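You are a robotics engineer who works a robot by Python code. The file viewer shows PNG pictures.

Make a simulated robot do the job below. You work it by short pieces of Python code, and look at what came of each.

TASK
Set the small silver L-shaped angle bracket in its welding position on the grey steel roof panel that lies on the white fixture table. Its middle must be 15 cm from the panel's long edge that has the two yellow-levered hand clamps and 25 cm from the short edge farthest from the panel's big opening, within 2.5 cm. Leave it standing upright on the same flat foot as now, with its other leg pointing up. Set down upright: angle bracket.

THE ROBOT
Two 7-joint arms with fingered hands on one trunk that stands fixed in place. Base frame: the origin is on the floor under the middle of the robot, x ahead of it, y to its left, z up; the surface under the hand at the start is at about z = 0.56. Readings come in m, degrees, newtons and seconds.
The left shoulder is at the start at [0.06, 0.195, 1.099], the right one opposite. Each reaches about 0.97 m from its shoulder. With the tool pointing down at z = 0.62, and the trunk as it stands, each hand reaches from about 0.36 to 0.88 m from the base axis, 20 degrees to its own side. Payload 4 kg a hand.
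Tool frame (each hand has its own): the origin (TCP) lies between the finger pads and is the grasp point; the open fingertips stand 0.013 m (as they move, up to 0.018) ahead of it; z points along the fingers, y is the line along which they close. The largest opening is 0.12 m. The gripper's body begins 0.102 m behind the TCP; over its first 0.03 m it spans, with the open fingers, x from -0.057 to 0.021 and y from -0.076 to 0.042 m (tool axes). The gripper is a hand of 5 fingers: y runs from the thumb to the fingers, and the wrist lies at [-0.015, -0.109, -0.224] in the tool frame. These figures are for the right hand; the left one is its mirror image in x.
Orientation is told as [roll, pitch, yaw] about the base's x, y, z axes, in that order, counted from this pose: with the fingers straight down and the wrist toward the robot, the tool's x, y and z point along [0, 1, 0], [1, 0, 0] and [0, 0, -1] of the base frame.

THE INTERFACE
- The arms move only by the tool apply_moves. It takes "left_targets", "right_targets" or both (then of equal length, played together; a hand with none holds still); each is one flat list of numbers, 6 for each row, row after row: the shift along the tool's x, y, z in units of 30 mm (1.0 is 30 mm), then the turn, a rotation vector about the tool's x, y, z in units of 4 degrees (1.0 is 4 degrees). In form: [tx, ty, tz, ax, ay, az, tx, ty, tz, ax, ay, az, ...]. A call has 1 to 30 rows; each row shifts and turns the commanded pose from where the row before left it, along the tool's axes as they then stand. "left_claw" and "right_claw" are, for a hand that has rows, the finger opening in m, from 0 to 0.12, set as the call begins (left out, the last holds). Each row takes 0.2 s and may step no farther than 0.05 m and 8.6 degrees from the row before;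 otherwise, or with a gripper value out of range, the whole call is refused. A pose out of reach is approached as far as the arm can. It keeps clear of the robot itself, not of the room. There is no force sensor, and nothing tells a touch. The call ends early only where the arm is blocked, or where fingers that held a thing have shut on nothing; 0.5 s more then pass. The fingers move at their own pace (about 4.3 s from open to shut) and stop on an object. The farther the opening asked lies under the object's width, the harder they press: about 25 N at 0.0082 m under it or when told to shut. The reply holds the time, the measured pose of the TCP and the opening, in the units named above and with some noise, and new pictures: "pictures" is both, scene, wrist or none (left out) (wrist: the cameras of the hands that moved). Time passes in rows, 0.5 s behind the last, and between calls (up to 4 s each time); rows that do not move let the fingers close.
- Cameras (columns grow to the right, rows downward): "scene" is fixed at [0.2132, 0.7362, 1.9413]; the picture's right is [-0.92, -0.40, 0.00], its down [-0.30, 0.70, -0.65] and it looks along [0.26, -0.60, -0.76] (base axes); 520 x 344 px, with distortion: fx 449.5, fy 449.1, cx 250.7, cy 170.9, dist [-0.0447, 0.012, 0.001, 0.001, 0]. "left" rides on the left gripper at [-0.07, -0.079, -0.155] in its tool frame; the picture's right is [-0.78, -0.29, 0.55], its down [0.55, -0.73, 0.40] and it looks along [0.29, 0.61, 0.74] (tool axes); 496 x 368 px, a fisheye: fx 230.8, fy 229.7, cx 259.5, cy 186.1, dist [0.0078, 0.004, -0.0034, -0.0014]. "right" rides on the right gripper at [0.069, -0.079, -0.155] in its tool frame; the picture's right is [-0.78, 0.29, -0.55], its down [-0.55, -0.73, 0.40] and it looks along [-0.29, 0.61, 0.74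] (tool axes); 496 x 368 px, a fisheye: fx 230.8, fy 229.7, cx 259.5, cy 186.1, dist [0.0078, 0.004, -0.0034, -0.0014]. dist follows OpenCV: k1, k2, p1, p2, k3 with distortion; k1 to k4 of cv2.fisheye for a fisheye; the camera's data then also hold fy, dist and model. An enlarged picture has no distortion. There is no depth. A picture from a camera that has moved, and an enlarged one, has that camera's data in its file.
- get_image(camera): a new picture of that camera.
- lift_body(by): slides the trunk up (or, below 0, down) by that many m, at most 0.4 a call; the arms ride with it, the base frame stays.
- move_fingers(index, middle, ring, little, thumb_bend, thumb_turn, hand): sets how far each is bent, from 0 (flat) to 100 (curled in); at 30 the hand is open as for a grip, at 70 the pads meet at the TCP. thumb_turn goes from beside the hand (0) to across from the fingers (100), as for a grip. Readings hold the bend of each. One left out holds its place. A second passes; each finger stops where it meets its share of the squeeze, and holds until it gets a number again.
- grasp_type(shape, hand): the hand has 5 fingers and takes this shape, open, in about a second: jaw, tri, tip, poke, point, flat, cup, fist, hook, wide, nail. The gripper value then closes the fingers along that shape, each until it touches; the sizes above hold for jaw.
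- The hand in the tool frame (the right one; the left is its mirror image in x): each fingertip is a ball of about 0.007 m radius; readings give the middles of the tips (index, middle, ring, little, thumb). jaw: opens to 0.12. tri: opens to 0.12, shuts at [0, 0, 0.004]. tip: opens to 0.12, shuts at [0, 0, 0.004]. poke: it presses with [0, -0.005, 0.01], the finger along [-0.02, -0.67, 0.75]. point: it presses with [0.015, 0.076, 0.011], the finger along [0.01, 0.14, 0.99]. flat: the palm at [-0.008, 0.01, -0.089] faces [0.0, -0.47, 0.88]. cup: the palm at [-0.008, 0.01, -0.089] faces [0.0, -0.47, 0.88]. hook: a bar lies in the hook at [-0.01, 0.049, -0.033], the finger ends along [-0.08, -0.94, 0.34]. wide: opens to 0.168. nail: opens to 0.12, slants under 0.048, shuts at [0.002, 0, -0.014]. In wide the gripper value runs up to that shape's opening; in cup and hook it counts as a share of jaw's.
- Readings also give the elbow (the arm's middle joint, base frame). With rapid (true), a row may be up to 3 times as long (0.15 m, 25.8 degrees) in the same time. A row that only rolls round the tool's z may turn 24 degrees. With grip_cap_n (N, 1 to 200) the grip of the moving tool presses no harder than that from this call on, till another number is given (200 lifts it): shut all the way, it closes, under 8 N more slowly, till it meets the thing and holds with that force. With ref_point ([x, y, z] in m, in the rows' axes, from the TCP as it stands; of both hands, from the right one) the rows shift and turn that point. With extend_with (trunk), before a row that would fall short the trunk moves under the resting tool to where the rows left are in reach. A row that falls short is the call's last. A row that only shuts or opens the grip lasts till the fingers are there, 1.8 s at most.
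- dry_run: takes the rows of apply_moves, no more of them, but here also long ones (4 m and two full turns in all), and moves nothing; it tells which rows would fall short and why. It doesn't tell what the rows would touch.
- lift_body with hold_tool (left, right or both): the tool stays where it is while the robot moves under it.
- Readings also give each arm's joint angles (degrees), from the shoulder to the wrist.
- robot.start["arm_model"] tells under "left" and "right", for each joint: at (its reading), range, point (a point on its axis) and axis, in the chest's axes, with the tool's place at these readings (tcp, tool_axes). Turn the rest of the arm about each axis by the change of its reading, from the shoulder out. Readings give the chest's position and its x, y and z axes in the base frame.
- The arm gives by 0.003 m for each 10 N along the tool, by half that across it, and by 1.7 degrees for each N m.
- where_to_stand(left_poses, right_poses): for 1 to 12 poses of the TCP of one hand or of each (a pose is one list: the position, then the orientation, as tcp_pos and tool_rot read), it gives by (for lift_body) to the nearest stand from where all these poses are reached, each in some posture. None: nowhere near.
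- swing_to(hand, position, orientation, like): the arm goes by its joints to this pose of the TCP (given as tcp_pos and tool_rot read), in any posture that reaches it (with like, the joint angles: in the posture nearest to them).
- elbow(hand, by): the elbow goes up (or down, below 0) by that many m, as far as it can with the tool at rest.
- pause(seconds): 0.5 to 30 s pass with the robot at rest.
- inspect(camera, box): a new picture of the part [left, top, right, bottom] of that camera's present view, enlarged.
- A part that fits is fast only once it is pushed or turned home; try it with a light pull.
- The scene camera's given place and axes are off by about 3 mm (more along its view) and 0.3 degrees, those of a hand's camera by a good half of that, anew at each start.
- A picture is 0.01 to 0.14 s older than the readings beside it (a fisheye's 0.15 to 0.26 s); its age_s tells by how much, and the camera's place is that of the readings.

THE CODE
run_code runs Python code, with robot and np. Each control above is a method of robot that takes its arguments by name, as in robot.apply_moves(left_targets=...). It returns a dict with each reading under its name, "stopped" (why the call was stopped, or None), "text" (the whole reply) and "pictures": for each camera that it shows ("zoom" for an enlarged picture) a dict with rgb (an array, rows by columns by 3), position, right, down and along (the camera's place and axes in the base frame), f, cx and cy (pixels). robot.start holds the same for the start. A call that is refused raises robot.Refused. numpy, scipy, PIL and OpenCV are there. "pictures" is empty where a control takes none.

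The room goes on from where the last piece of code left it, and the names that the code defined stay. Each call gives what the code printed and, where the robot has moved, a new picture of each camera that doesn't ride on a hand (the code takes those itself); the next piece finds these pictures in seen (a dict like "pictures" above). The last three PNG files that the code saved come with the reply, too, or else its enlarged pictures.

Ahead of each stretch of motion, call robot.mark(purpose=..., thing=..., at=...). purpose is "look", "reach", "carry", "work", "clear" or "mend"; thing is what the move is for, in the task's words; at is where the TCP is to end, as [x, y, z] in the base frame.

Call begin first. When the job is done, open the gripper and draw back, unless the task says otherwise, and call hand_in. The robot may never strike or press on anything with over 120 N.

Request:
begin()

```text
The code runs in /workdir/runs/start0.
t: 0.0
left_tcp_pos: [0.6359, 0.2352, 1.1853]
left_tool_rot: [0.0, 0.1, -0.1]
left_width: 0.1198
left_shape: jaw
left_bend: [30.0, 30.0, 30.0, 30.0, 30.0, 97.0]
left_fingertips: [[-0.0061, 0.0665, 0.0052], [0.0104, 0.067, 0.0051], [0.0277, 0.0677, -0.0002], [0.0426, 0.069, -0.0187], [-0.0004, -0.0676, 0.0015]]
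left_joint angles: [7.7, 11.5, 23.8, 95.8, -41.9, 46.7, 29.7]
left_elbow: [0.1667, 0.3085, 1.4164]
right_tcp_pos: [0.4307, -0.2301, 1.1191]
right_tool_rot: [0.0, 0.1, 0.0]
right_width: 0.1198
right_shape: jaw
right_bend: [30.0, 30.0, 30.0, 30.0, 30.0, 97.0]
right_fingertips: [[0.0062, 0.0669, 0.0043], [-0.0109, 0.0672, 0.0052], [-0.0279, 0.0678, -0.0005], [-0.0426, 0.0683, -0.0175], [-0.0002, -0.0669, 0.0019]]
right_joint angles: [19.6, -22.3, 31.6, 136.4, -24.8, 31.3, 24.4]
right_elbow: [-0.0314, -0.2596, 1.4363]
trunk travel left (down, up): [-0.521, 0.069]
chest position: [0.0008, 0.0005, 1.0981]
chest axes: [[1.0, -0.0002, -0.0011], [0.0002, 1.0, -0.0001], [0.0011, 0.0001, 1.0]]
at 0 s; pictures: scene
```

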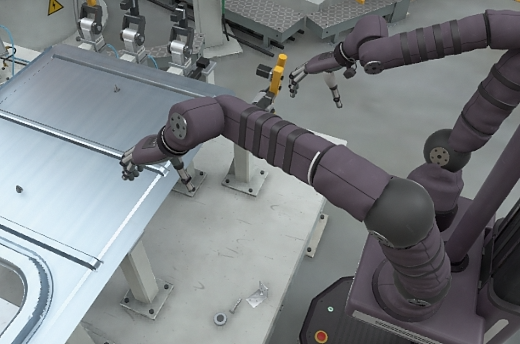

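```python
import numpy as np, cv2
from PIL import Image
print(robot.start.keys())
print(robot.start['arm_model'])
def save(p,name,s=2):
    im=Image.fromarray(np.asarray(p['rgb']).astype(np.uint8))
    im=im.resize((int(im.width*s),int(im.height*s)),Image.LANCZOS); im.save(name)
P={}
for c in ['scene','left','right']:
    r=robot.get_image(camera=c)
    p=r['pictures'][c]; P[c]=p
    print(c,{k:v for k,v in p.items() if k!='rgb'})
    save(p,c+'.png',2)
```

```text
dict_keys(['stopped', 'text', 't', 'left_tcp_pos', 'left_tool_rot', 'left_width', 'left_shape', 'left_bend', 'left_fingertips', 'left_joint angles', 'left_elbow', 'right_tcp_pos', 'right_tool_rot', 'right_width', 'right_shape', 'right_bend', 'right_fingertips', 'right_joint angles', 'right_elbow', 'trunk travel left (down, up)', 'chest position', 'chest axes', 'pictures', 'arm_model'])
{'left': {'at': [7.69, 11.52, 23.84, 95.79, -41.9, 46.72, 29.73], 'range': [[-129.0, 129.0], [-84.0, 118.0], [-147.0, 147.0], [2.0, 147.0], [-164.0, 164.0], [-115.0, 115.0], [-172.0, 172.0]], 'point': [[0.0589, 0.1375, -0.1557], [0.0588, 0.1945, 0.0004], [0.0796, 0.2327, 0.0967], [0.1636, 0.3094, 0.3187], [0.2785, 0.2808, 0.3338], [0.5249, 0.2503, 0.3133], [0.5671, 0.2503, 0.2575]], 'axis': [[-0.001, 0.3428, 0.9394], [-0.1334, 0.931, -0.3399], [-0.1969, -0.361, -0.9116], [0.2707, 0.8736, -0.4044], [-0.9177, 0.3611, 0.1659], [0.3958, 0.8681, 0.2996], [-0.603, -0.0005, 0.7978]], 'slides': [False, False, False, False, False, False, False], 'tcp': [0.6338, 0.2354, 0.0898], 'tool_axes': [[0.0002, 1.0, 0.0007], [1.0, -0.0002, 0.0014], [0.0014, 0.0007, -1.0]]}, 'right': {'at': [19.6, -22.26, 31.6, 136.4, -24.76, 31.29, 24.41], 'range': [[-129.0, 129.0], [-84.0, 118.0], [-147.0, 147.0], [2.0, 147.0], [-164.0, 164.0], [-115.0, 115.0], [-172.0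, 172.0]], 'point': [[0.0589, -0.1378, -0.1558], [0.0588, -0.1948, 0.0003], [0.021, -0.2157, 0.0968], [-0.0327, -0.2606, 0.3362], [0.084, -0.2385, 0.3255], [0.3201, -0.2457, 0.2461], [0.3622, -0.2456, 0.1903]], 'axis': [[0.001, 0.343, -0.9393], [0.3351, 0.8849, 0.3235], [-0.3578, -0.1981, 0.9125], [-0.1713, 0.9746, 0.1444], [0.8922, 0.2156, -0.3969], [-0.3306, 0.9105, -0.2486], [0.6026, 0.0009, -0.7981]], 'slides': [False, False, False, False, False, False, False], 'tcp': [0.4289, -0.2305, 0.0226], 'tool_axes': [[-0.0008, 1.0, 0.0005], [1.0, 0.0008, 0.0009], [0.0009, 0.0005, -1.0]]}}
scene {'position': array([0.2132, 0.7362, 1.9413]), 'right': array([-0.9181, -0.3964,  0.    ]), 'down': array([-0.301 ,  0.6972, -0.6506]), 'along': array([ 0.2579, -0.5973, -0.7594]), 'f': 449.5, 'cx': 250.7, 'cy': 170.9, 'fy': 449.1, 'dist': array([-0.0447,  0.012 ,  0.001 ,  0.001 ,  0.    ]), 'model': 'radial', 'age_s': 0.111}
left {'position': array([0.5575, 0.1657, 1.3423]), 'right': array([-0.2919, -0.7852, -0.5462]), 'down': array([-0.7366,  0.5488, -0.3952]), 'along': array([ 0.6101,  0.287 , -0.7385]), 'f': 230.8, 'cx': 259.5, 'cy': 186.1, 'fy': 229.7, 'dist': array([ 0.0078,  0.004 , -0.0034, -0.0014]), 'model': 'fisheye', 'age_s': 0.247}
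right {'position': array([ 0.3513, -0.1609,  1.2742]), 'right': array([ 0.2932, -0.7855,  0.5449]), 'down': array([-0.7362, -0.5492, -0.3954]), 'along': array([ 0.6099, -0.2853, -0.7394]), 'f': 230.8, 'cx': 259.5, 'cy': 186.1, 'fy': 229.7, 'dist': array([ 0.0078,  0.004 , -0.0034, -0.0014]), 'model': 'fisheye', 'age_s': 0.173}
at 0 s; pictures: scene.png, left.png, right.png
```

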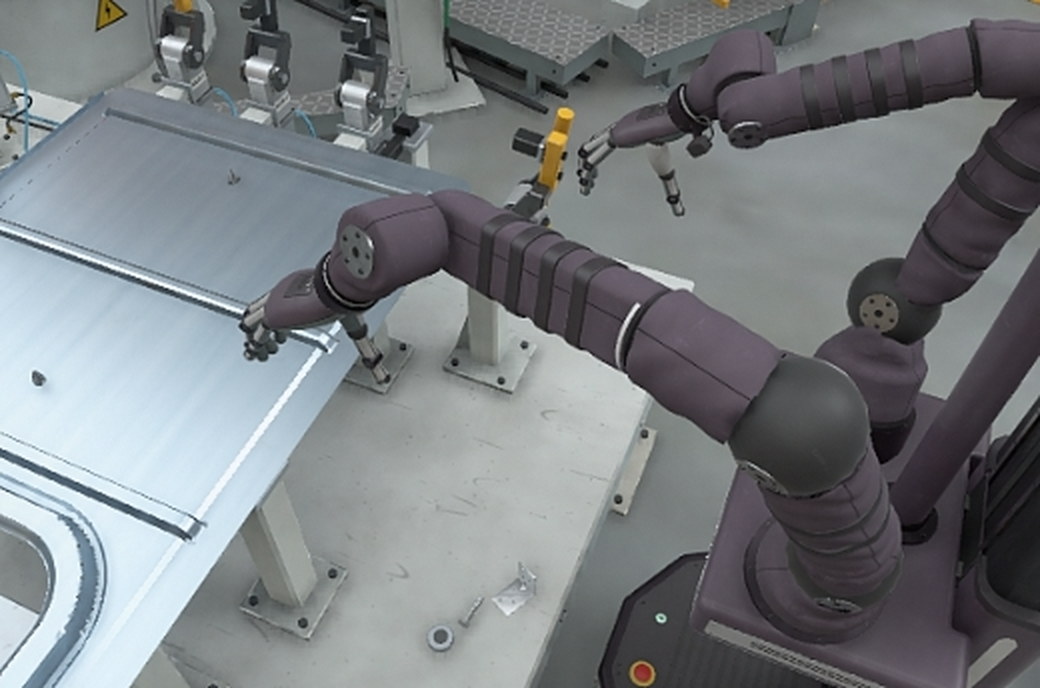

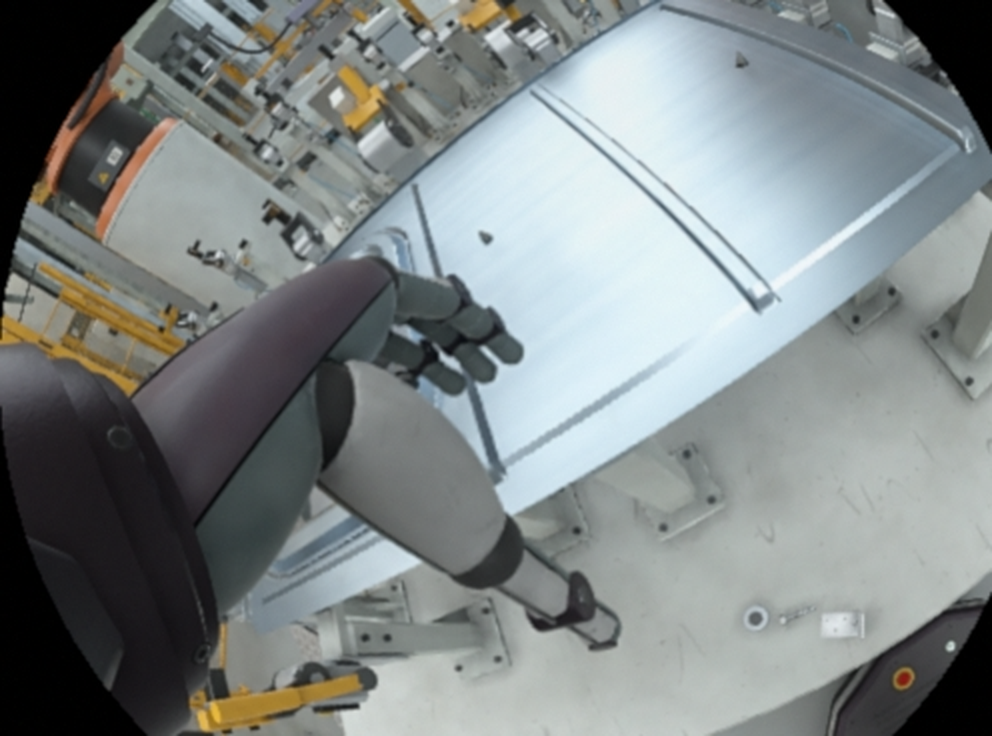

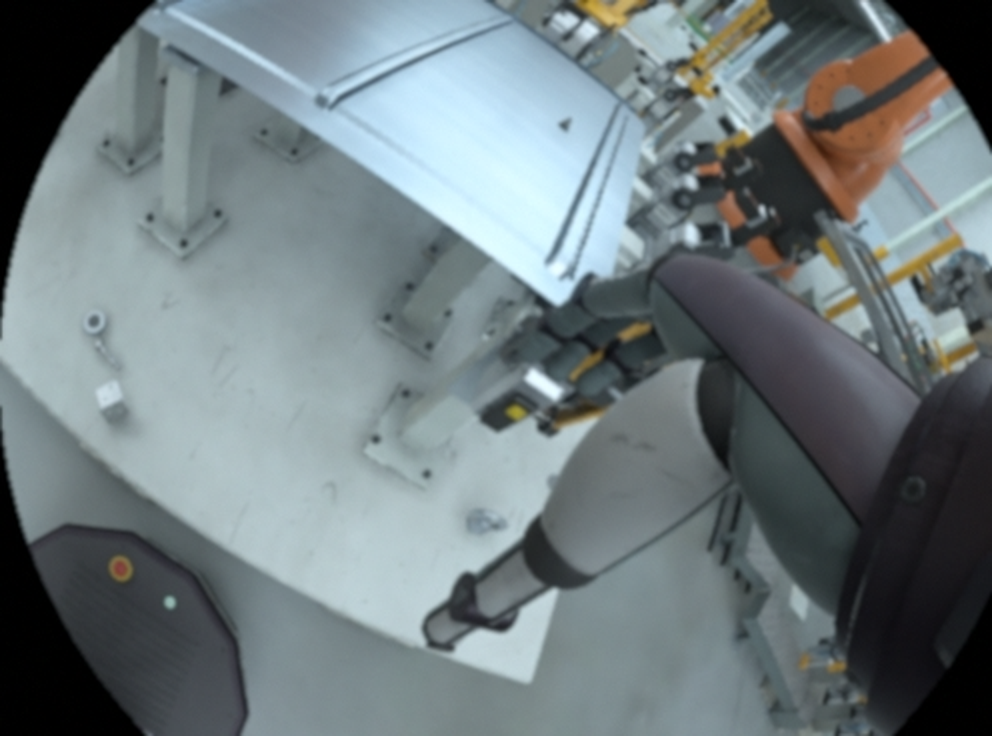

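```python
def ray(p,u,v):
    fx=p['f']; fy=p.get('fy',fx)
    K=np.array([[fx,0,p['cx']],[0,fy,p['cy']],[0,0,1.]])
    pt=np.array([[[u,v]]],float)
    m=p.get('model')
    if m=='fisheye': x,y=cv2.fisheye.undistortPoints(pt,K,np.array(p['dist'],float))[0,0]
    elif m=='radial': x,y=cv2.undistortPoints(pt,K,np.array(p['dist'],float))[0,0]
    else: x,y=(u-p['cx'])/fx,(v-p['cy'])/fy
    d=x*np.array(p['right'])+y*np.array(p['down'])+np.array(p['along'])
    return np.array(p['position'],float),d/np.linalg.norm(d)
def proj(p,X):
    X=np.atleast_2d(np.array(X,float))-p['position']
    c=np.stack([X@p['right'],X@p['down'],X@p['along']],1)
    fx=p['f']; fy=p.get('fy',fx)
    K=np.array([[fx,0,p['cx']],[0,fy,p['cy']],[0,0,1.]])
    m=p.get('model')
    if m=='fisheye': return cv2.fisheye.projectPoints(c[None],np.zeros(3),np.zeros(3),K,np.array(p['dist'],float))[0][0]
    d=np.array(p['dist'],float) if m=='radial' else np.zeros(5)
    return cv2.projectPoints(c,np.zeros(3),np.zeros(3),K,d)[0][:,0]
def onz(p,u,v,z):
    o,d=ray(p,u,v); return o+d*(z-o[2])/d[2]
def tri(obs):
    A=np.zeros((3,3));b=np.zeros(3);R=[]
    for p,u,v in obs:
        o,d=ray(p,u,v);M=np.eye(3)-np.outer(d,d);A+=M;b+=M@o;R.append((o,M))
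    X=np.linalg.solve(A,b)
    return X,[round(float(np.linalg.norm(M@(X-o))),4) for o,M in R]
def zoom(c,box,name=None,s=1):
    r=robot.inspect(camera=c,box=box); p=r['pictures']['zoom']
    if name: save(p,name,s)
    return p
np.set_printoptions(precision=4,suppress=True)
Z={}
Z['s_b']=zoom('scene',[228,268,288,318],'a.png')
Z['l_b']=zoom('left',[390,285,450,335],'b.png')
Z['r_b']=zoom('right',[26,172,86,222],'c.png')
for k,p in Z.items(): print(k,p['rgb'].shape,{k:v for k,v in p.items() if k!='rgb'})
```

```text
s_b (347, 520, 3) {'position': array([0.2132, 0.7362, 1.9413]), 'right': array([-0.9181, -0.3964,  0.    ]), 'down': array([-0.301 ,  0.6972, -0.6506]), 'along': array([ 0.2579, -0.5973, -0.7594]), 'f': 3085.2, 'cx': 210.1, 'cy': -668.2, 'age_s': 0.111}
l_b (496, 496, 3) {'position': array([0.5575, 0.1657, 1.3423]), 'right': array([-0.2919, -0.7852, -0.5462]), 'down': array([-0.7366,  0.5488, -0.3952]), 'along': array([ 0.6101,  0.287 , -0.7385]), 'f': 744.5, 'cx': -507.0, 'cy': -339.0, 'age_s': 0.247}
r_b (496, 496, 3) {'position': array([ 0.3513, -0.1609,  1.2742]), 'right': array([ 0.2932, -0.7855,  0.5449]), 'down': array([-0.7362, -0.5492, -0.3954]), 'along': array([ 0.6099, -0.2853, -0.7394]), 'f': 742.6, 'cx': 1185.9, 'cy': 191.6, 'age_s': 0.173}
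at 0 s; pictures: a.png, b.png, c.png
```

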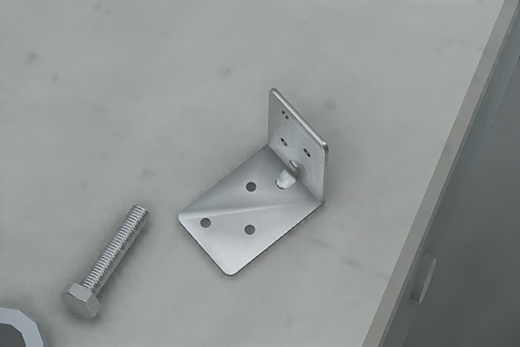

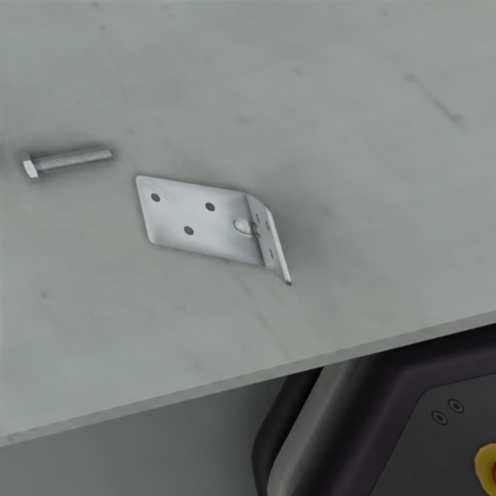

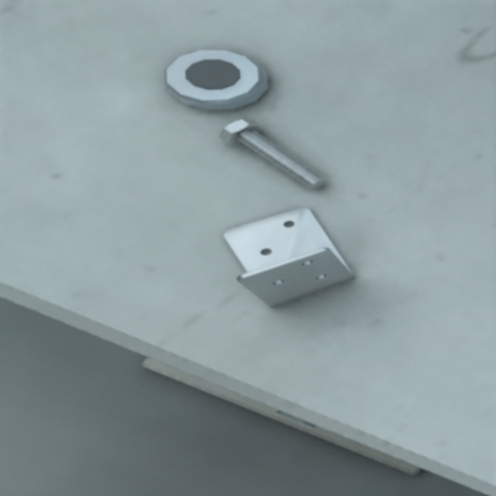

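```python
s,l,r=Z['s_b'],Z['l_b'],Z['r_b']
B={}
for n,o in dict(A=[(s,205,222),(l,155,197),(r,289,224)],B=[(s,251,186),(l,210,206)],C=[(s,250,229),(l,189,230),(r,265,251)],
  T1=[(s,273,89),(l,269,209),(r,328,248)],T2=[(s,328,147),(l,290,284),(r,238,277)],
  F1=[(s,177,215),(l,135,175),(r,311,207)],F2=[(s,229,277),(l,150,242),(r,222,233)],
  H1=[(s,269,146),(r,355,277)],H2=[(s,324,202),(r,273,307)],bolthead=[(s,80,298),(l,30,167),(r,237,128)],boltend=[(s,141,210),(l,112,154),(r,324,185)]).items():
    B[n],e=tri(o); print(n,B[n],e)
Z['s1']=zoom('scene',[0,20,270,200],'a.png',2)
Z['s2']=zoom('scene',[0,164,270,344],'b.png',2)
Z['r1']=zoom('right',[200,30,360,190],'c.png',2)
```

```text
A [0.4643 0.1594 0.5627] [0.0011, 0.0021, 0.0013]
B [0.4519 0.1321 0.5567] [0.0008, 0.0008]
C [0.4436 0.1543 0.5635] [0.0013, 0.0025, 0.0015]
T1 [0.4513 0.11   0.6193] [0.0014, 0.002, 0.0011]
T2 [0.4176 0.1269 0.6193] [0.0016, 0.0025, 0.0015]
F1 [0.4786 0.1611 0.5611] [0.0009, 0.0013, 0.0008]
F2 [0.4434 0.1793 0.5613] [0.0011, 0.0022, 0.0015]
H1 [0.4523 0.1112 0.5587] [0.0001, 0.0001]
H2 [0.4169 0.1279 0.5602] [0.0, 0.0]
bolthead [0.5011 0.2201 0.5727] [0.0014, 0.003, 0.002]
boltend [0.494  0.1661 0.5639] [0.0014, 0.002, 0.0008]
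at 0 s; pictures: a.png, b.png, c.png
```

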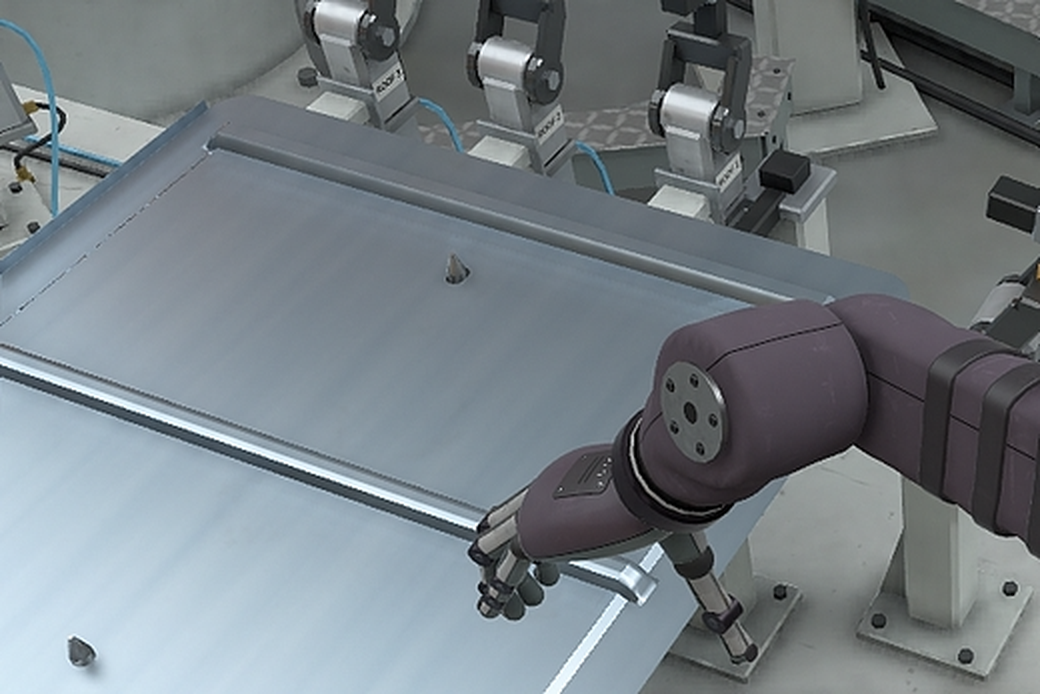

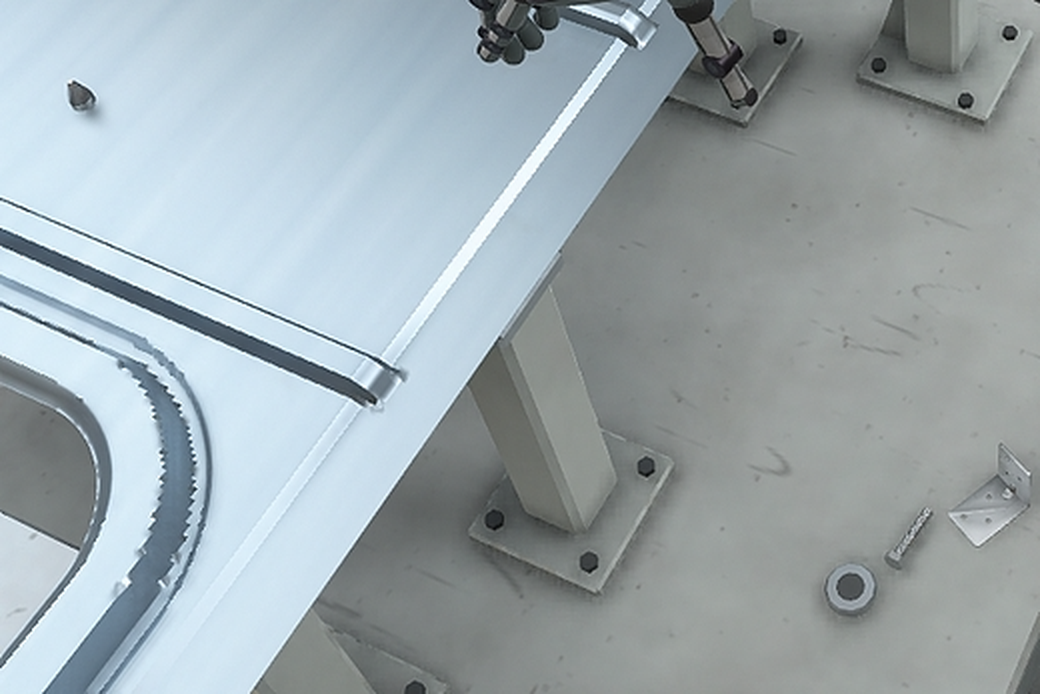

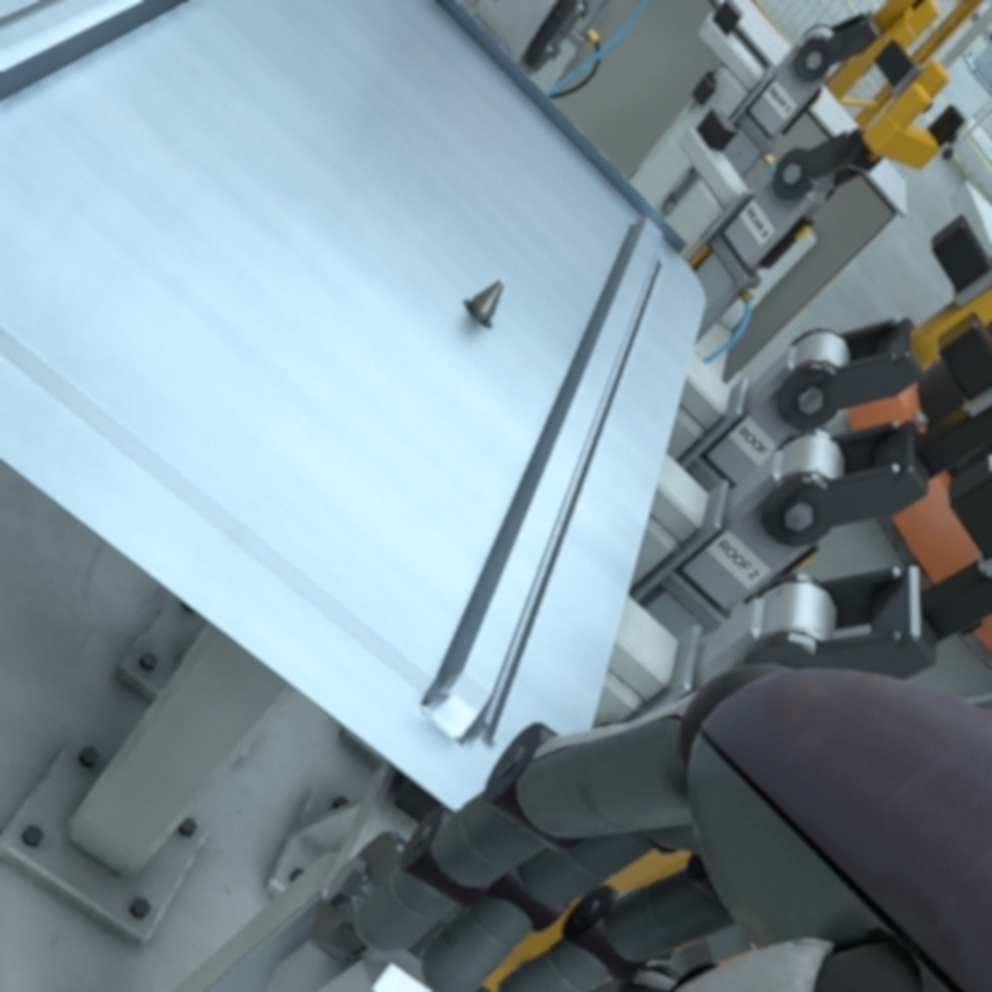

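```python
Z['l1']=zoom('left',[356,20,496,170],'a.png',2)
Z['l2']=zoom('left',[80,250,220,368],'b.png',2)
Z['s3']=zoom('scene',[180,45,310,135],'c.png',2)
```

```text
at 0 s; pictures: a.png, b.png, c.png
```

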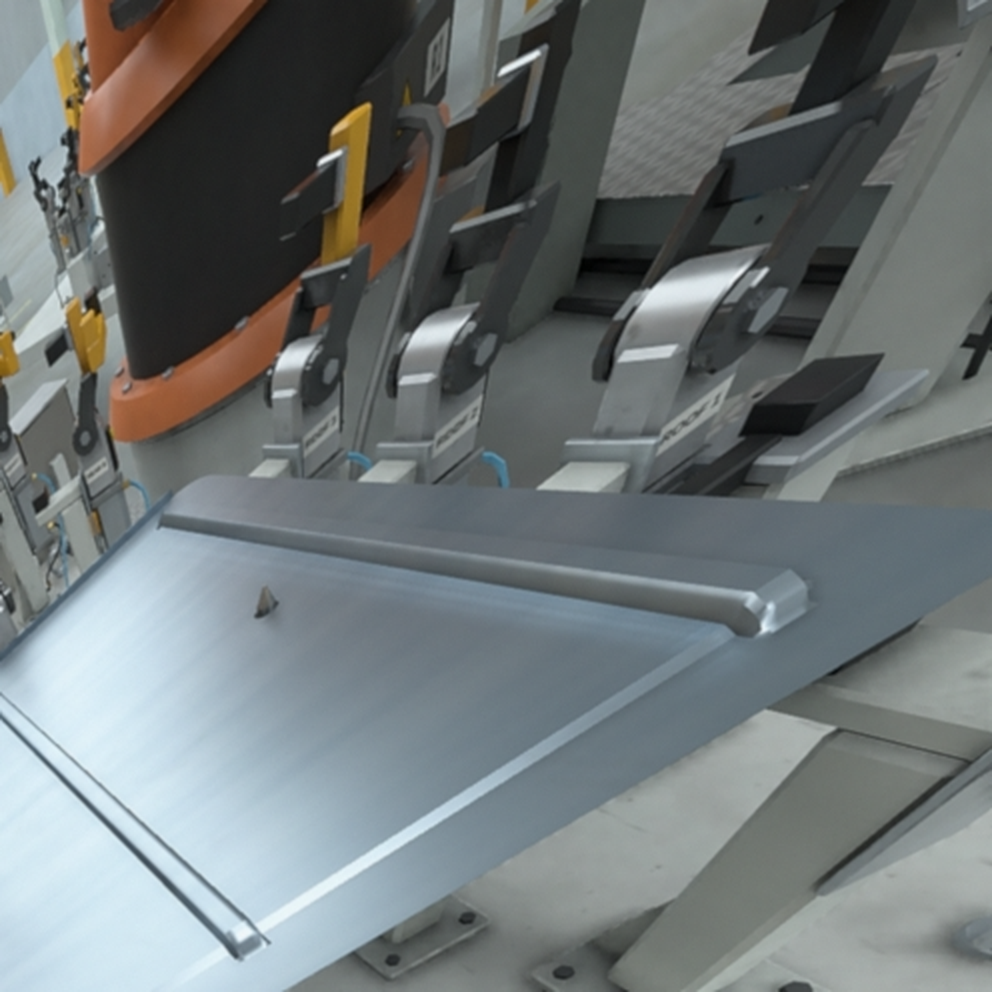

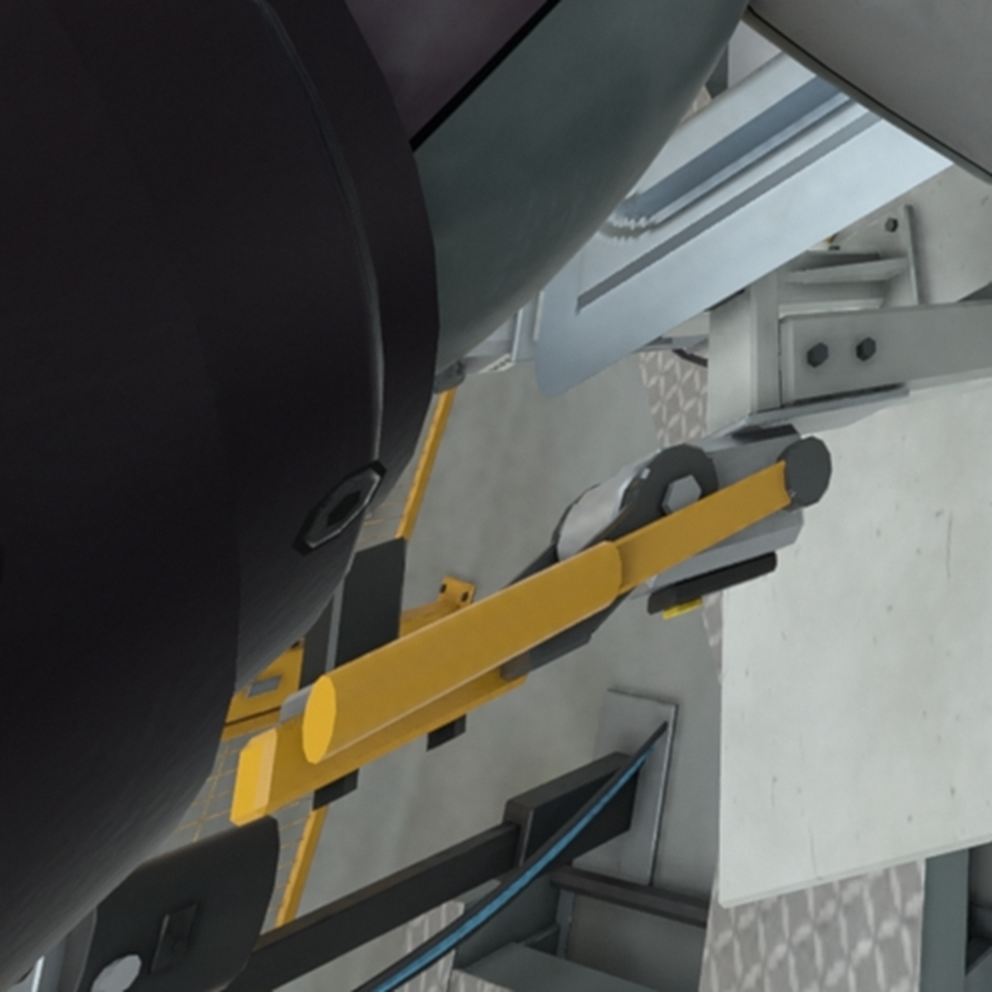

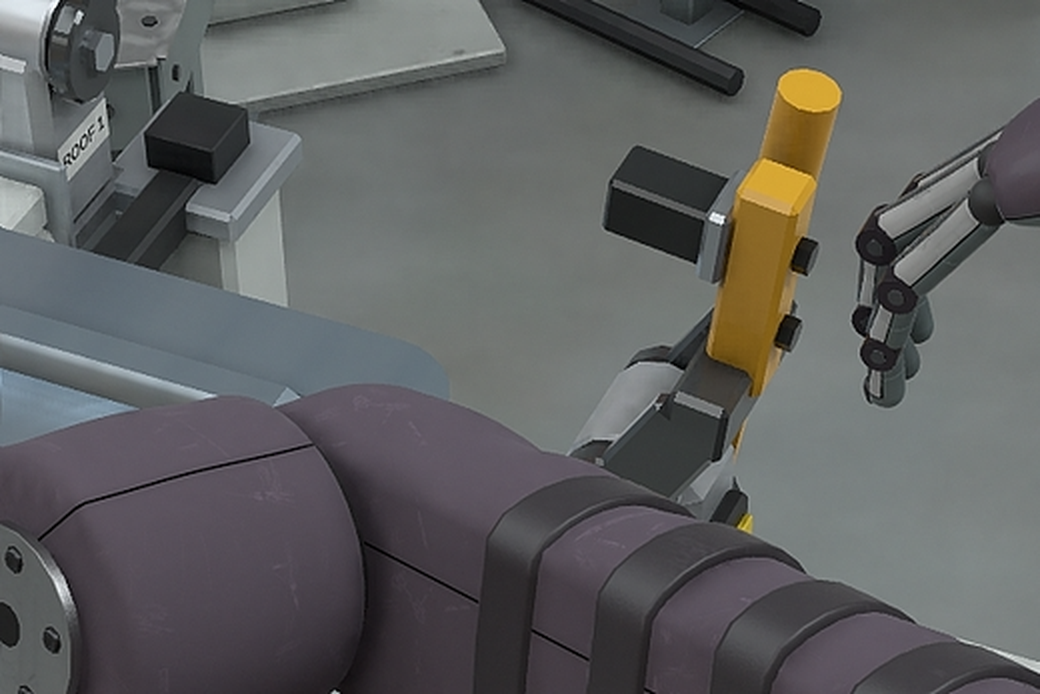

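```python
h=lambda k,u,v:(Z[k],(u+.5)/2-.5,(v+.5)/2-.5)
print('pin tip',tri([h('s1',455,255),h('r1',500,282),h('l1',266,586)]))
print('pin base',tri([h('s1',457,277),h('r1',479,312),h('l1',265,610)]))
def plane(a,b):
    o,d1=ray(*a);_,d2=ray(*b);n=np.cross(d1,d2);n/=np.linalg.norm(n);return n,n@o
def line_at(pls,ax,val):
    idx=[i for i in range(3) if i!=ax]
    A=np.array([n[idx] for n,c in pls]);b=np.array([c-n[ax]*val for n,c in pls])
    x=np.linalg.lstsq(A,b,rcond=None)[0];X=np.zeros(3);X[idx]=x;X[ax]=val;return X,A@x-b
L=[plane(h('s2',698,52),h('s2',252,692)),plane(h('r1',0,460),h('r1',458,810)),plane(h('l1',992,572),h('l1',290,990))]
for y in (-0.5,-0.25,0,0.25): print('long',line_at(L,1,y))
S=[plane(h('s1',270,100),h('s1',880,270)),plane(h('r1',700,325),h('r1',592,725)),plane(h('l1',230,477),h('l1',992,510))]
for x in (0.7,0.85,1,1.3): print('short',line_at(S,0,x))
Z['r2']=zoom('right',[130,20,300,170],'a.png',2)
Z['l3']=zoom('left',[360,60,496,180],'b.png',2)
Z['s4']=zoom('scene',[110,90,240,190],'c.png',2)
```

```text
pin tip (array([ 1.1114, -0.1915,  0.9813]), [0.0004, 0.0007, 0.0011])
pin base (array([ 1.1164, -0.1917,  0.9563]), [0.0016, 0.0008, 0.0009])
long (array([ 0.7301, -0.5   ,  0.9523]), array([ 0.0037,  0.0006, -0.0032]))
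long (array([ 0.7294, -0.25  ,  0.9507]), array([ 0.0022,  0.0004, -0.0019]))
long (array([0.7288, 0.    , 0.9491]), array([ 0.0007,  0.0001, -0.0006]))
long (array([0.7281, 0.25  , 0.9475]), array([-0.0008, -0.0001,  0.0007]))
short (array([ 0.7   , -0.3573,  0.9517]), array([-0.0013,  0.0003,  0.001 ]))
short (array([ 0.85  , -0.3571,  0.9512]), array([-0.001 ,  0.0003,  0.0007]))
short (array([ 1.    , -0.3569,  0.9507]), array([-0.0007,  0.0002,  0.0005]))
short (array([ 1.3   , -0.3564,  0.9496]), array([ 0., -0., -0.]))
at 0 s; pictures: a.png, b.png, c.png
```

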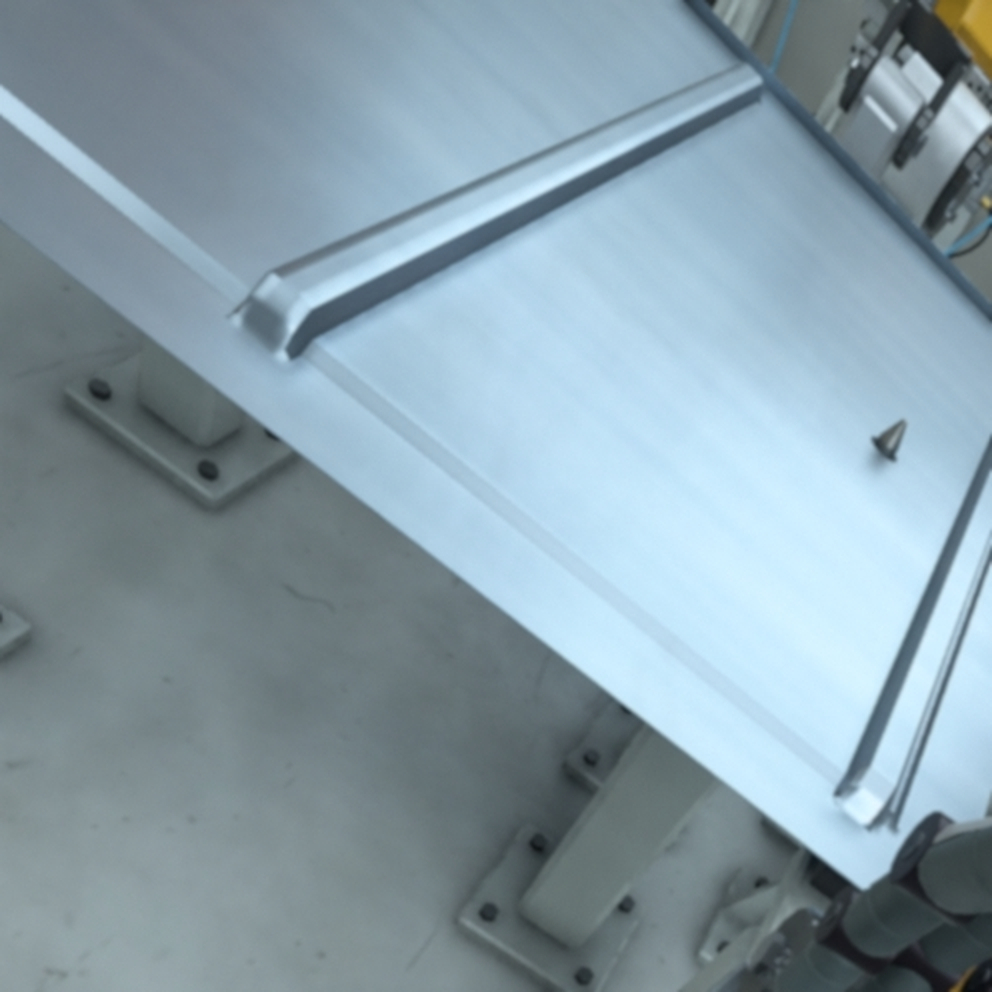

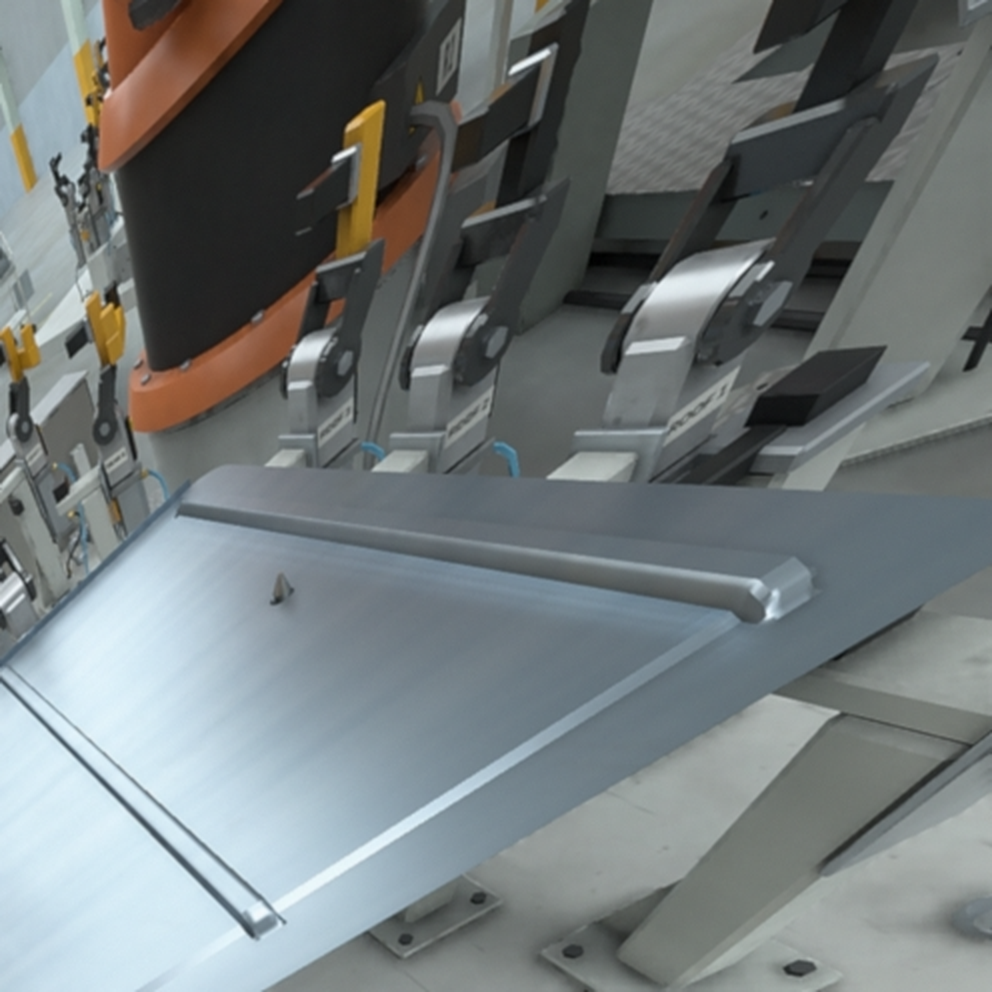

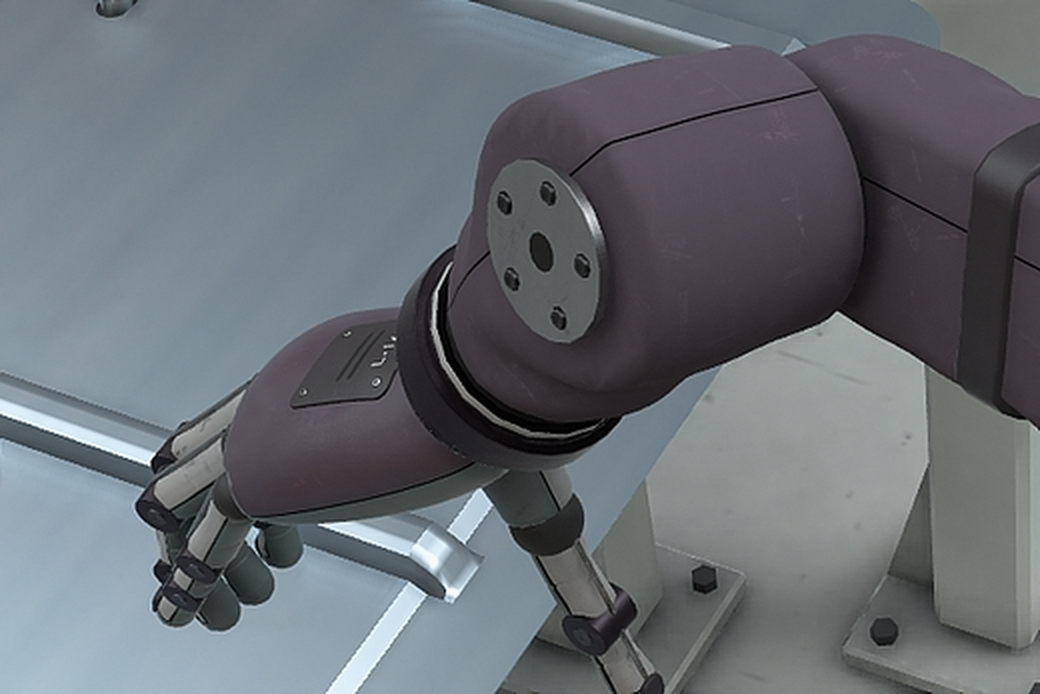

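```python
from scipy.spatial.transform import Rotation as Rot, Slerp
inner=[plane(h('s2',617,40),h('s2',383,358)),plane(h('r2',0,85),h('r2',845,778)),plane(h('l3',730,615),h('l3',272,905))]
outer=[plane(h('s2',626,47),h('s2',395,363)),plane(h('r2',0,112),h('r2',835,793)),plane(h('l3',742,624),h('l3',280,912))]
for y in(-0.1,0.1): print('inner',line_at(inner,1,y),'outer',line_at(outer,1,y))
print('rib end',tri([h('s4',481,562),h('r2',287,358),h('l3',285,921)]),tri([h('s4',449,601),h('r2',232,320),h('l3',256,938)]))
for x in (0.52,0.56,0.6,0.64):
    o,d=ray(*h('s3',808,90)); a=o+d*(x-o[0])/d[0]
    o,d=ray(*h('s3',778,185)); print(a,o+d*(x-o[0])/d[0])
R0=np.array([[0,1,0],[1,0,0],[0,0,-1.]]).T
def Rof(rpy): return Rot.from_euler('xyz',rpy,degrees=True).as_matrix()@R0
def rows_from(p0,Rs,poses):
    out=[];p=np.array(p0,float);R=Rs
    for q,Q in poses:
        out+=list(R.T@(q-p)/0.03)+list(Rot.from_matrix(R.T@Q).as_rotvec(degrees=True)/4);p,R=q,Q
    return [float(x) for x in out]
st=robot.start
p0=np.array(st['right_tcp_pos']);Rs=Rof(st['right_tool_rot'])
W=[([0.4345,0.119,0.70],63),([0.4345,0.119,0.603],63),([0.4345,0.119,0.70],63),([0.55,0.03,1.06],30),([0.85,-0.107,1.06],0),([0.85,-0.107,1.0],0)]
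r=robot.dry_run(right_targets=rows_from(p0,Rs,[(np.array(q),Rof([0,0,y])) for q,y in W]))
print(r)
print(robot.where_to_stand(right_poses=[list(q)+[0,0,y] for q,y in W])['text'])
Z['r3']=zoom('right',[225,130,345,240],'a.png',2)
```

```text
inner (array([ 0.7891, -0.1   ,  0.954 ]), array([ 0.0005, -0.    , -0.0006])) outer (array([ 0.7828, -0.1   ,  0.9473]), array([ 0.0006, -0.    , -0.0006]))
inner (array([0.7878, 0.1   , 0.956 ]), array([ 0.001, -0.   , -0.001])) outer (array([0.7816, 0.1   , 0.95  ]), array([ 0.0011, -0.    , -0.0011]))
rib end (array([0.771 , 0.048 , 0.9507]), [0.0036, 0.0015, 0.0025]) (array([0.7719, 0.0723, 0.9494]), [0.0023, 0.0009, 0.0029])
[ 0.52   -0.1781  1.2669] [ 0.52   -0.1532  1.2456]
[ 0.56   -0.2973  1.179 ] [ 0.56   -0.2691  1.1549]
[ 0.6    -0.4165  1.0911] [ 0.6    -0.3851  1.0643]
[ 0.64   -0.5357  1.0032] [ 0.64   -0.501   0.9736]
{'stopped': None, 'text': 'right hand would fall short: row 2, 3, 5, 6 (row 2: joint 2, 3 at its end (1 is at the shoulder); short by 0.073 m and 0.0 degrees; another posture of the arm reaches the last pose; with extend_with the robot looks for a place from which the rows are in reach)\nright fingertips at the last pose, as now bent (base frame): [[0.916, -0.101, 0.997], [0.916, -0.118, 0.997], [0.917, -0.135, 1.002], [0.918, -0.15, 1.02], [0.782, -0.107, 1.0]]', 'right hand would fall short': 'row 2, 3, 5, 6 (row 2: joint 2, 3 at its end (1 is at the shoulder); short by 0.073 m and 0.0 degrees; another posture of the arm reaches the last pose; with extend_with the robot looks for a place from which the rows are in reach)', 'right fingertips at the last pose, as now bent (base frame)': [[0.916, -0.101, 0.997], [0.916, -0.118, 0.997], [0.917, -0.135, 1.002], [0.918, -0.15, 1.02], [0.782, -0.107, 1.0]],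 'pictures': {}}
by: None
at 0 s; pictures: scene, a.png
```

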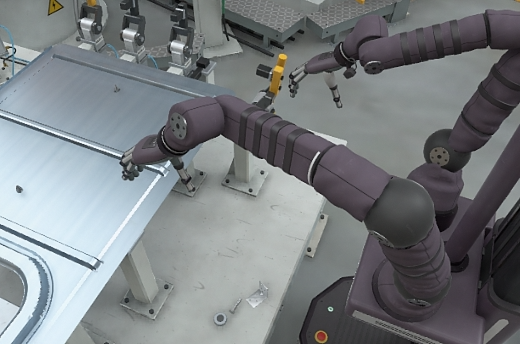

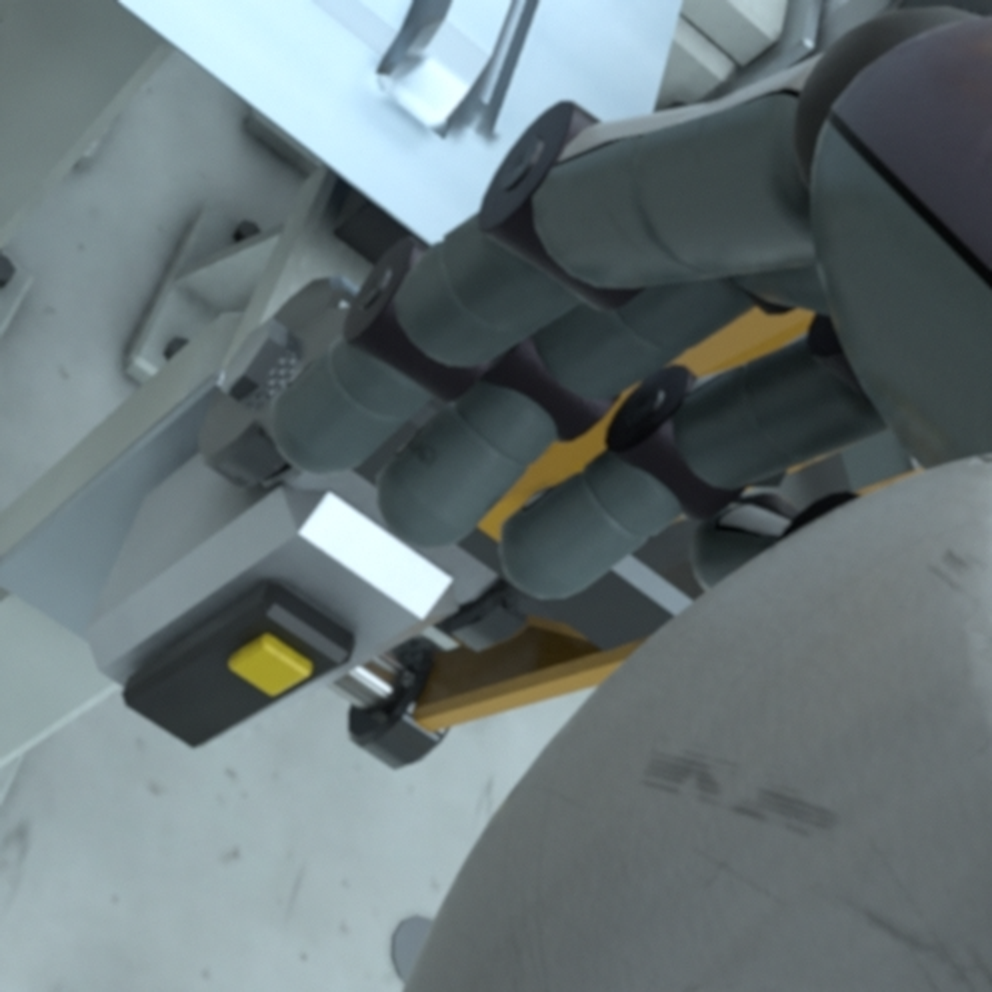

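```python
G=np.array([0.879,-0.107])
def ws(hand,poses):
    return robot.where_to_stand(**{hand+'_poses':[[float(x) for x in p] for p in poses]})['text']
for hand in ('right','left'):
    for y in (63,-117,-27):
        print(hand,'pick',y,ws(hand,[[0.4345,0.119,0.603,0,0,y]]))
    for y in (-60,-30,0,20,45,63,90):
        q=G-0.027*np.array([np.cos(np.radians(y)),np.sin(np.radians(y))])
        print(hand,'place',y,ws(hand,[[q[0],q[1],0.998,0,0,y]]))
```

```text
right pick 63 by: 0.0
right pick -117 by: -0.2
right pick -27 by: 0.0
right place -60 by: None
right place -30 by: None
right place 0 by: None
right place 20 by: None
right place 45 by: None
right place 63 by: None
right place 90 by: None
left pick 63 by: 0.0
left pick -117 by: 0.0
left pick -27 by: 0.0
left place -60 by: None
left place -30 by: None
left place 0 by: None
left place 20 by: None
left place 45 by: None
left place 63 by: None
left place 90 by: None
at 0 s; pictures: scene
```

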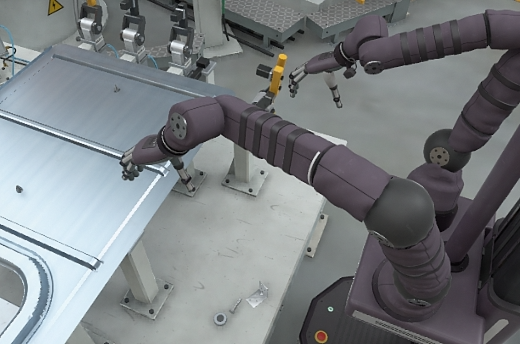

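```python
from scipy.optimize import least_squares
AM=robot.start['arm_model']; CH=np.array(st['chest position'])
def fk(hand,q,ch=None):
    ch=CH if ch is None else ch
    m=AM[hand];R=np.eye(3);t=np.zeros(3);pts=[]
    for i in range(7):
        a=np.array(m['axis'][i]);a=a/np.linalg.norm(a);p=np.array(m['point'][i])
        pts.append(R@p+t+ch)
        Ri=Rot.from_rotvec(a*np.radians(q[i]-m['at'][i])).as_matrix()
        t=R@(p-Ri@p)+t;R=R@Ri
    return R@np.array(m['tcp'])+t+ch,R@np.array(m['tool_axes']).T,np.array(pts)
def ik(hand,p,R,q0,w=1e-5,ch=None):
    rg=np.array(AM[hand]['range'])
    def f(q):
        a,A,_=fk(hand,q,ch);return np.r_[a-p,0.2*Rot.from_matrix(A@R.T).as_rotvec(),w*(q-q0)]
    s=least_squares(f,np.clip(q0,rg[:,0]+1,rg[:,1]-1),bounds=(rg[:,0],rg[:,1]));return s.x,np.linalg.norm(s.fun[:6])
q0=np.array(st['right_joint angles'])
for e in (2,10,20,30,45,60):
    q=q0.copy();q[3]=e;pts=fk('right',q)[2];print(e,np.linalg.norm(pts[5]-pts[1]))
def dry(hand,W,p=None,R=None):
    p=np.array(st[hand+'_tcp_pos']) if p is None else p;R=Rof(st[hand+'_tool_rot']) if R is None else R
    r=robot.dry_run(**{hand+'_targets':rows_from(p,R,[(np.array(q),Rof(o)) for q,o in W])})
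    return r['text'].split('\n')[0][:230]
for roll,yp in ((15,-25),(20,-30),(25,-35),(30,-40),(-25,45),(-30,50)):
    q=G-0.027*np.array([np.cos(np.radians(yp)),np.sin(np.radians(yp))])
    W=[([0.4345,0.119,0.70],[roll,0,63]),([0.4345,0.119,0.603],[roll,0,63]),([0.4345,0.119,0.70],[roll,0,63]),([0.6,0.03,1.04],[roll,0,(63+yp)/2]),([q[0],q[1],1.04],[roll,0,yp]),([q[0],q[1],0.998],[roll,0,yp])]
    print(roll,yp,dry('right',W))
    for w in (W[1],W[-1]):
        qq,e=ik('right',np.array(w[0]),Rof(w[1]),np.array([0,50,0,90,0,0,0.]));print('   ',qq.round(0),round(e,4),fk('right',qq)[2][[3,5]].round(3).tolist())
```

```text
2 0.7106747440273776
10 0.7152200279392279
20 0.7160341731732567
30 0.7114360901523875
45 0.6944806356805903
60 0.6657344681125283
15 -25 right hand would fall short: row 2, 3, 5, 6 (row 2: joint 1, 2, 3 at its end (1 is at the shoulder); short by 0.056 m and 0.0 degrees; another posture of the arm reaches the last pose; with extend_with the robot looks for a place 
    [ -7.  79.  12. 105. -27. -13. -24.] 0.0 [[0.409, -0.159, 1.146], [0.45, -0.011, 0.815]]
    [-25.  64. -27.  51. -14.  36.  51.] 0.0 [[0.366, -0.12, 1.26], [0.726, -0.115, 1.21]]
20 -30 right hand would fall short: row 2, 3, 5, 6 (row 2: joint 1, 2 at its end (1 is at the shoulder); short by 0.076 m and 0.0 degrees; another posture of the arm reaches the last pose; with extend_with the robot looks for a place fro
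    [  1.  81.  19. 102. -30.  -6. -25.] 0.0 [[0.413, -0.198, 1.121], [0.466, -0.019, 0.808]]
    [-28.  63. -32.  55.  -9.  31.  57.] 0.0 [[0.36, -0.111, 1.268], [0.716, -0.118, 1.203]]
25 -35 right hand would fall short: row 2, 3, 5, 6 (row 2: joint 1, 2 at its end (1 is at the shoulder); short by 0.095 m and 0.0 degrees; another posture of the arm reaches the last pose; with extend_with the robot looks for a place fro
    [  8.  83.  25.  99. -28.   3. -30.] 0.0 [[0.412, -0.231, 1.094], [0.481, -0.027, 0.799]]
    [-31.  64. -37.  58.  -3.  26.  61.] 0.0 [[0.353, -0.098, 1.272], [0.706, -0.118, 1.194]]
30 -40 every row is in reach
    [ 13.  86.  29.  94. -24.  11. -36.] 0.0 [[0.408, -0.25, 1.07], [0.496, -0.034, 0.789]]
    [-35.  65. -43.  62.   3.  22.  66.] 0.0 [[0.346, -0.08, 1.272], [0.695, -0.115, 1.184]]
-25 45 right hand would fall short: row 1, 2, 3, 5, 6 (row 1: the arm would meet the other arm; short by 0.061 m and 7.0 degrees; another posture of the arm reaches the last pose; with extend_with the robot looks for a place from which t
    [-52.  88.  -8. 109.  21. -46. -43.] 0.0 [[0.281, 0.073, 1.169], [0.313, 0.059, 0.812]]
    [-11.  57.   2.  56. -28.  30. -30.] 0.0 [[0.369, -0.19, 1.27], [0.726, -0.146, 1.207]]
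-30 50 right hand would fall short: row 1, 2, 3, 4, 5, 6 (row 1: the arm would meet the other arm; short by 0.079 m and 10.0 degrees; another posture of the arm reaches the last pose; with extend_with the robot looks for a place from whi
    [-56.  90.  -9. 107.  27. -48. -47.] 0.0 [[0.263, 0.089, 1.16], [0.297, 0.067, 0.804]]
    [-11.  55.   2.  61. -30.  24. -34.] 0.0 [[0.364, -0.197, 1.28], [0.716, -0.147, 1.199]]
at 0 s; pictures: scene
```

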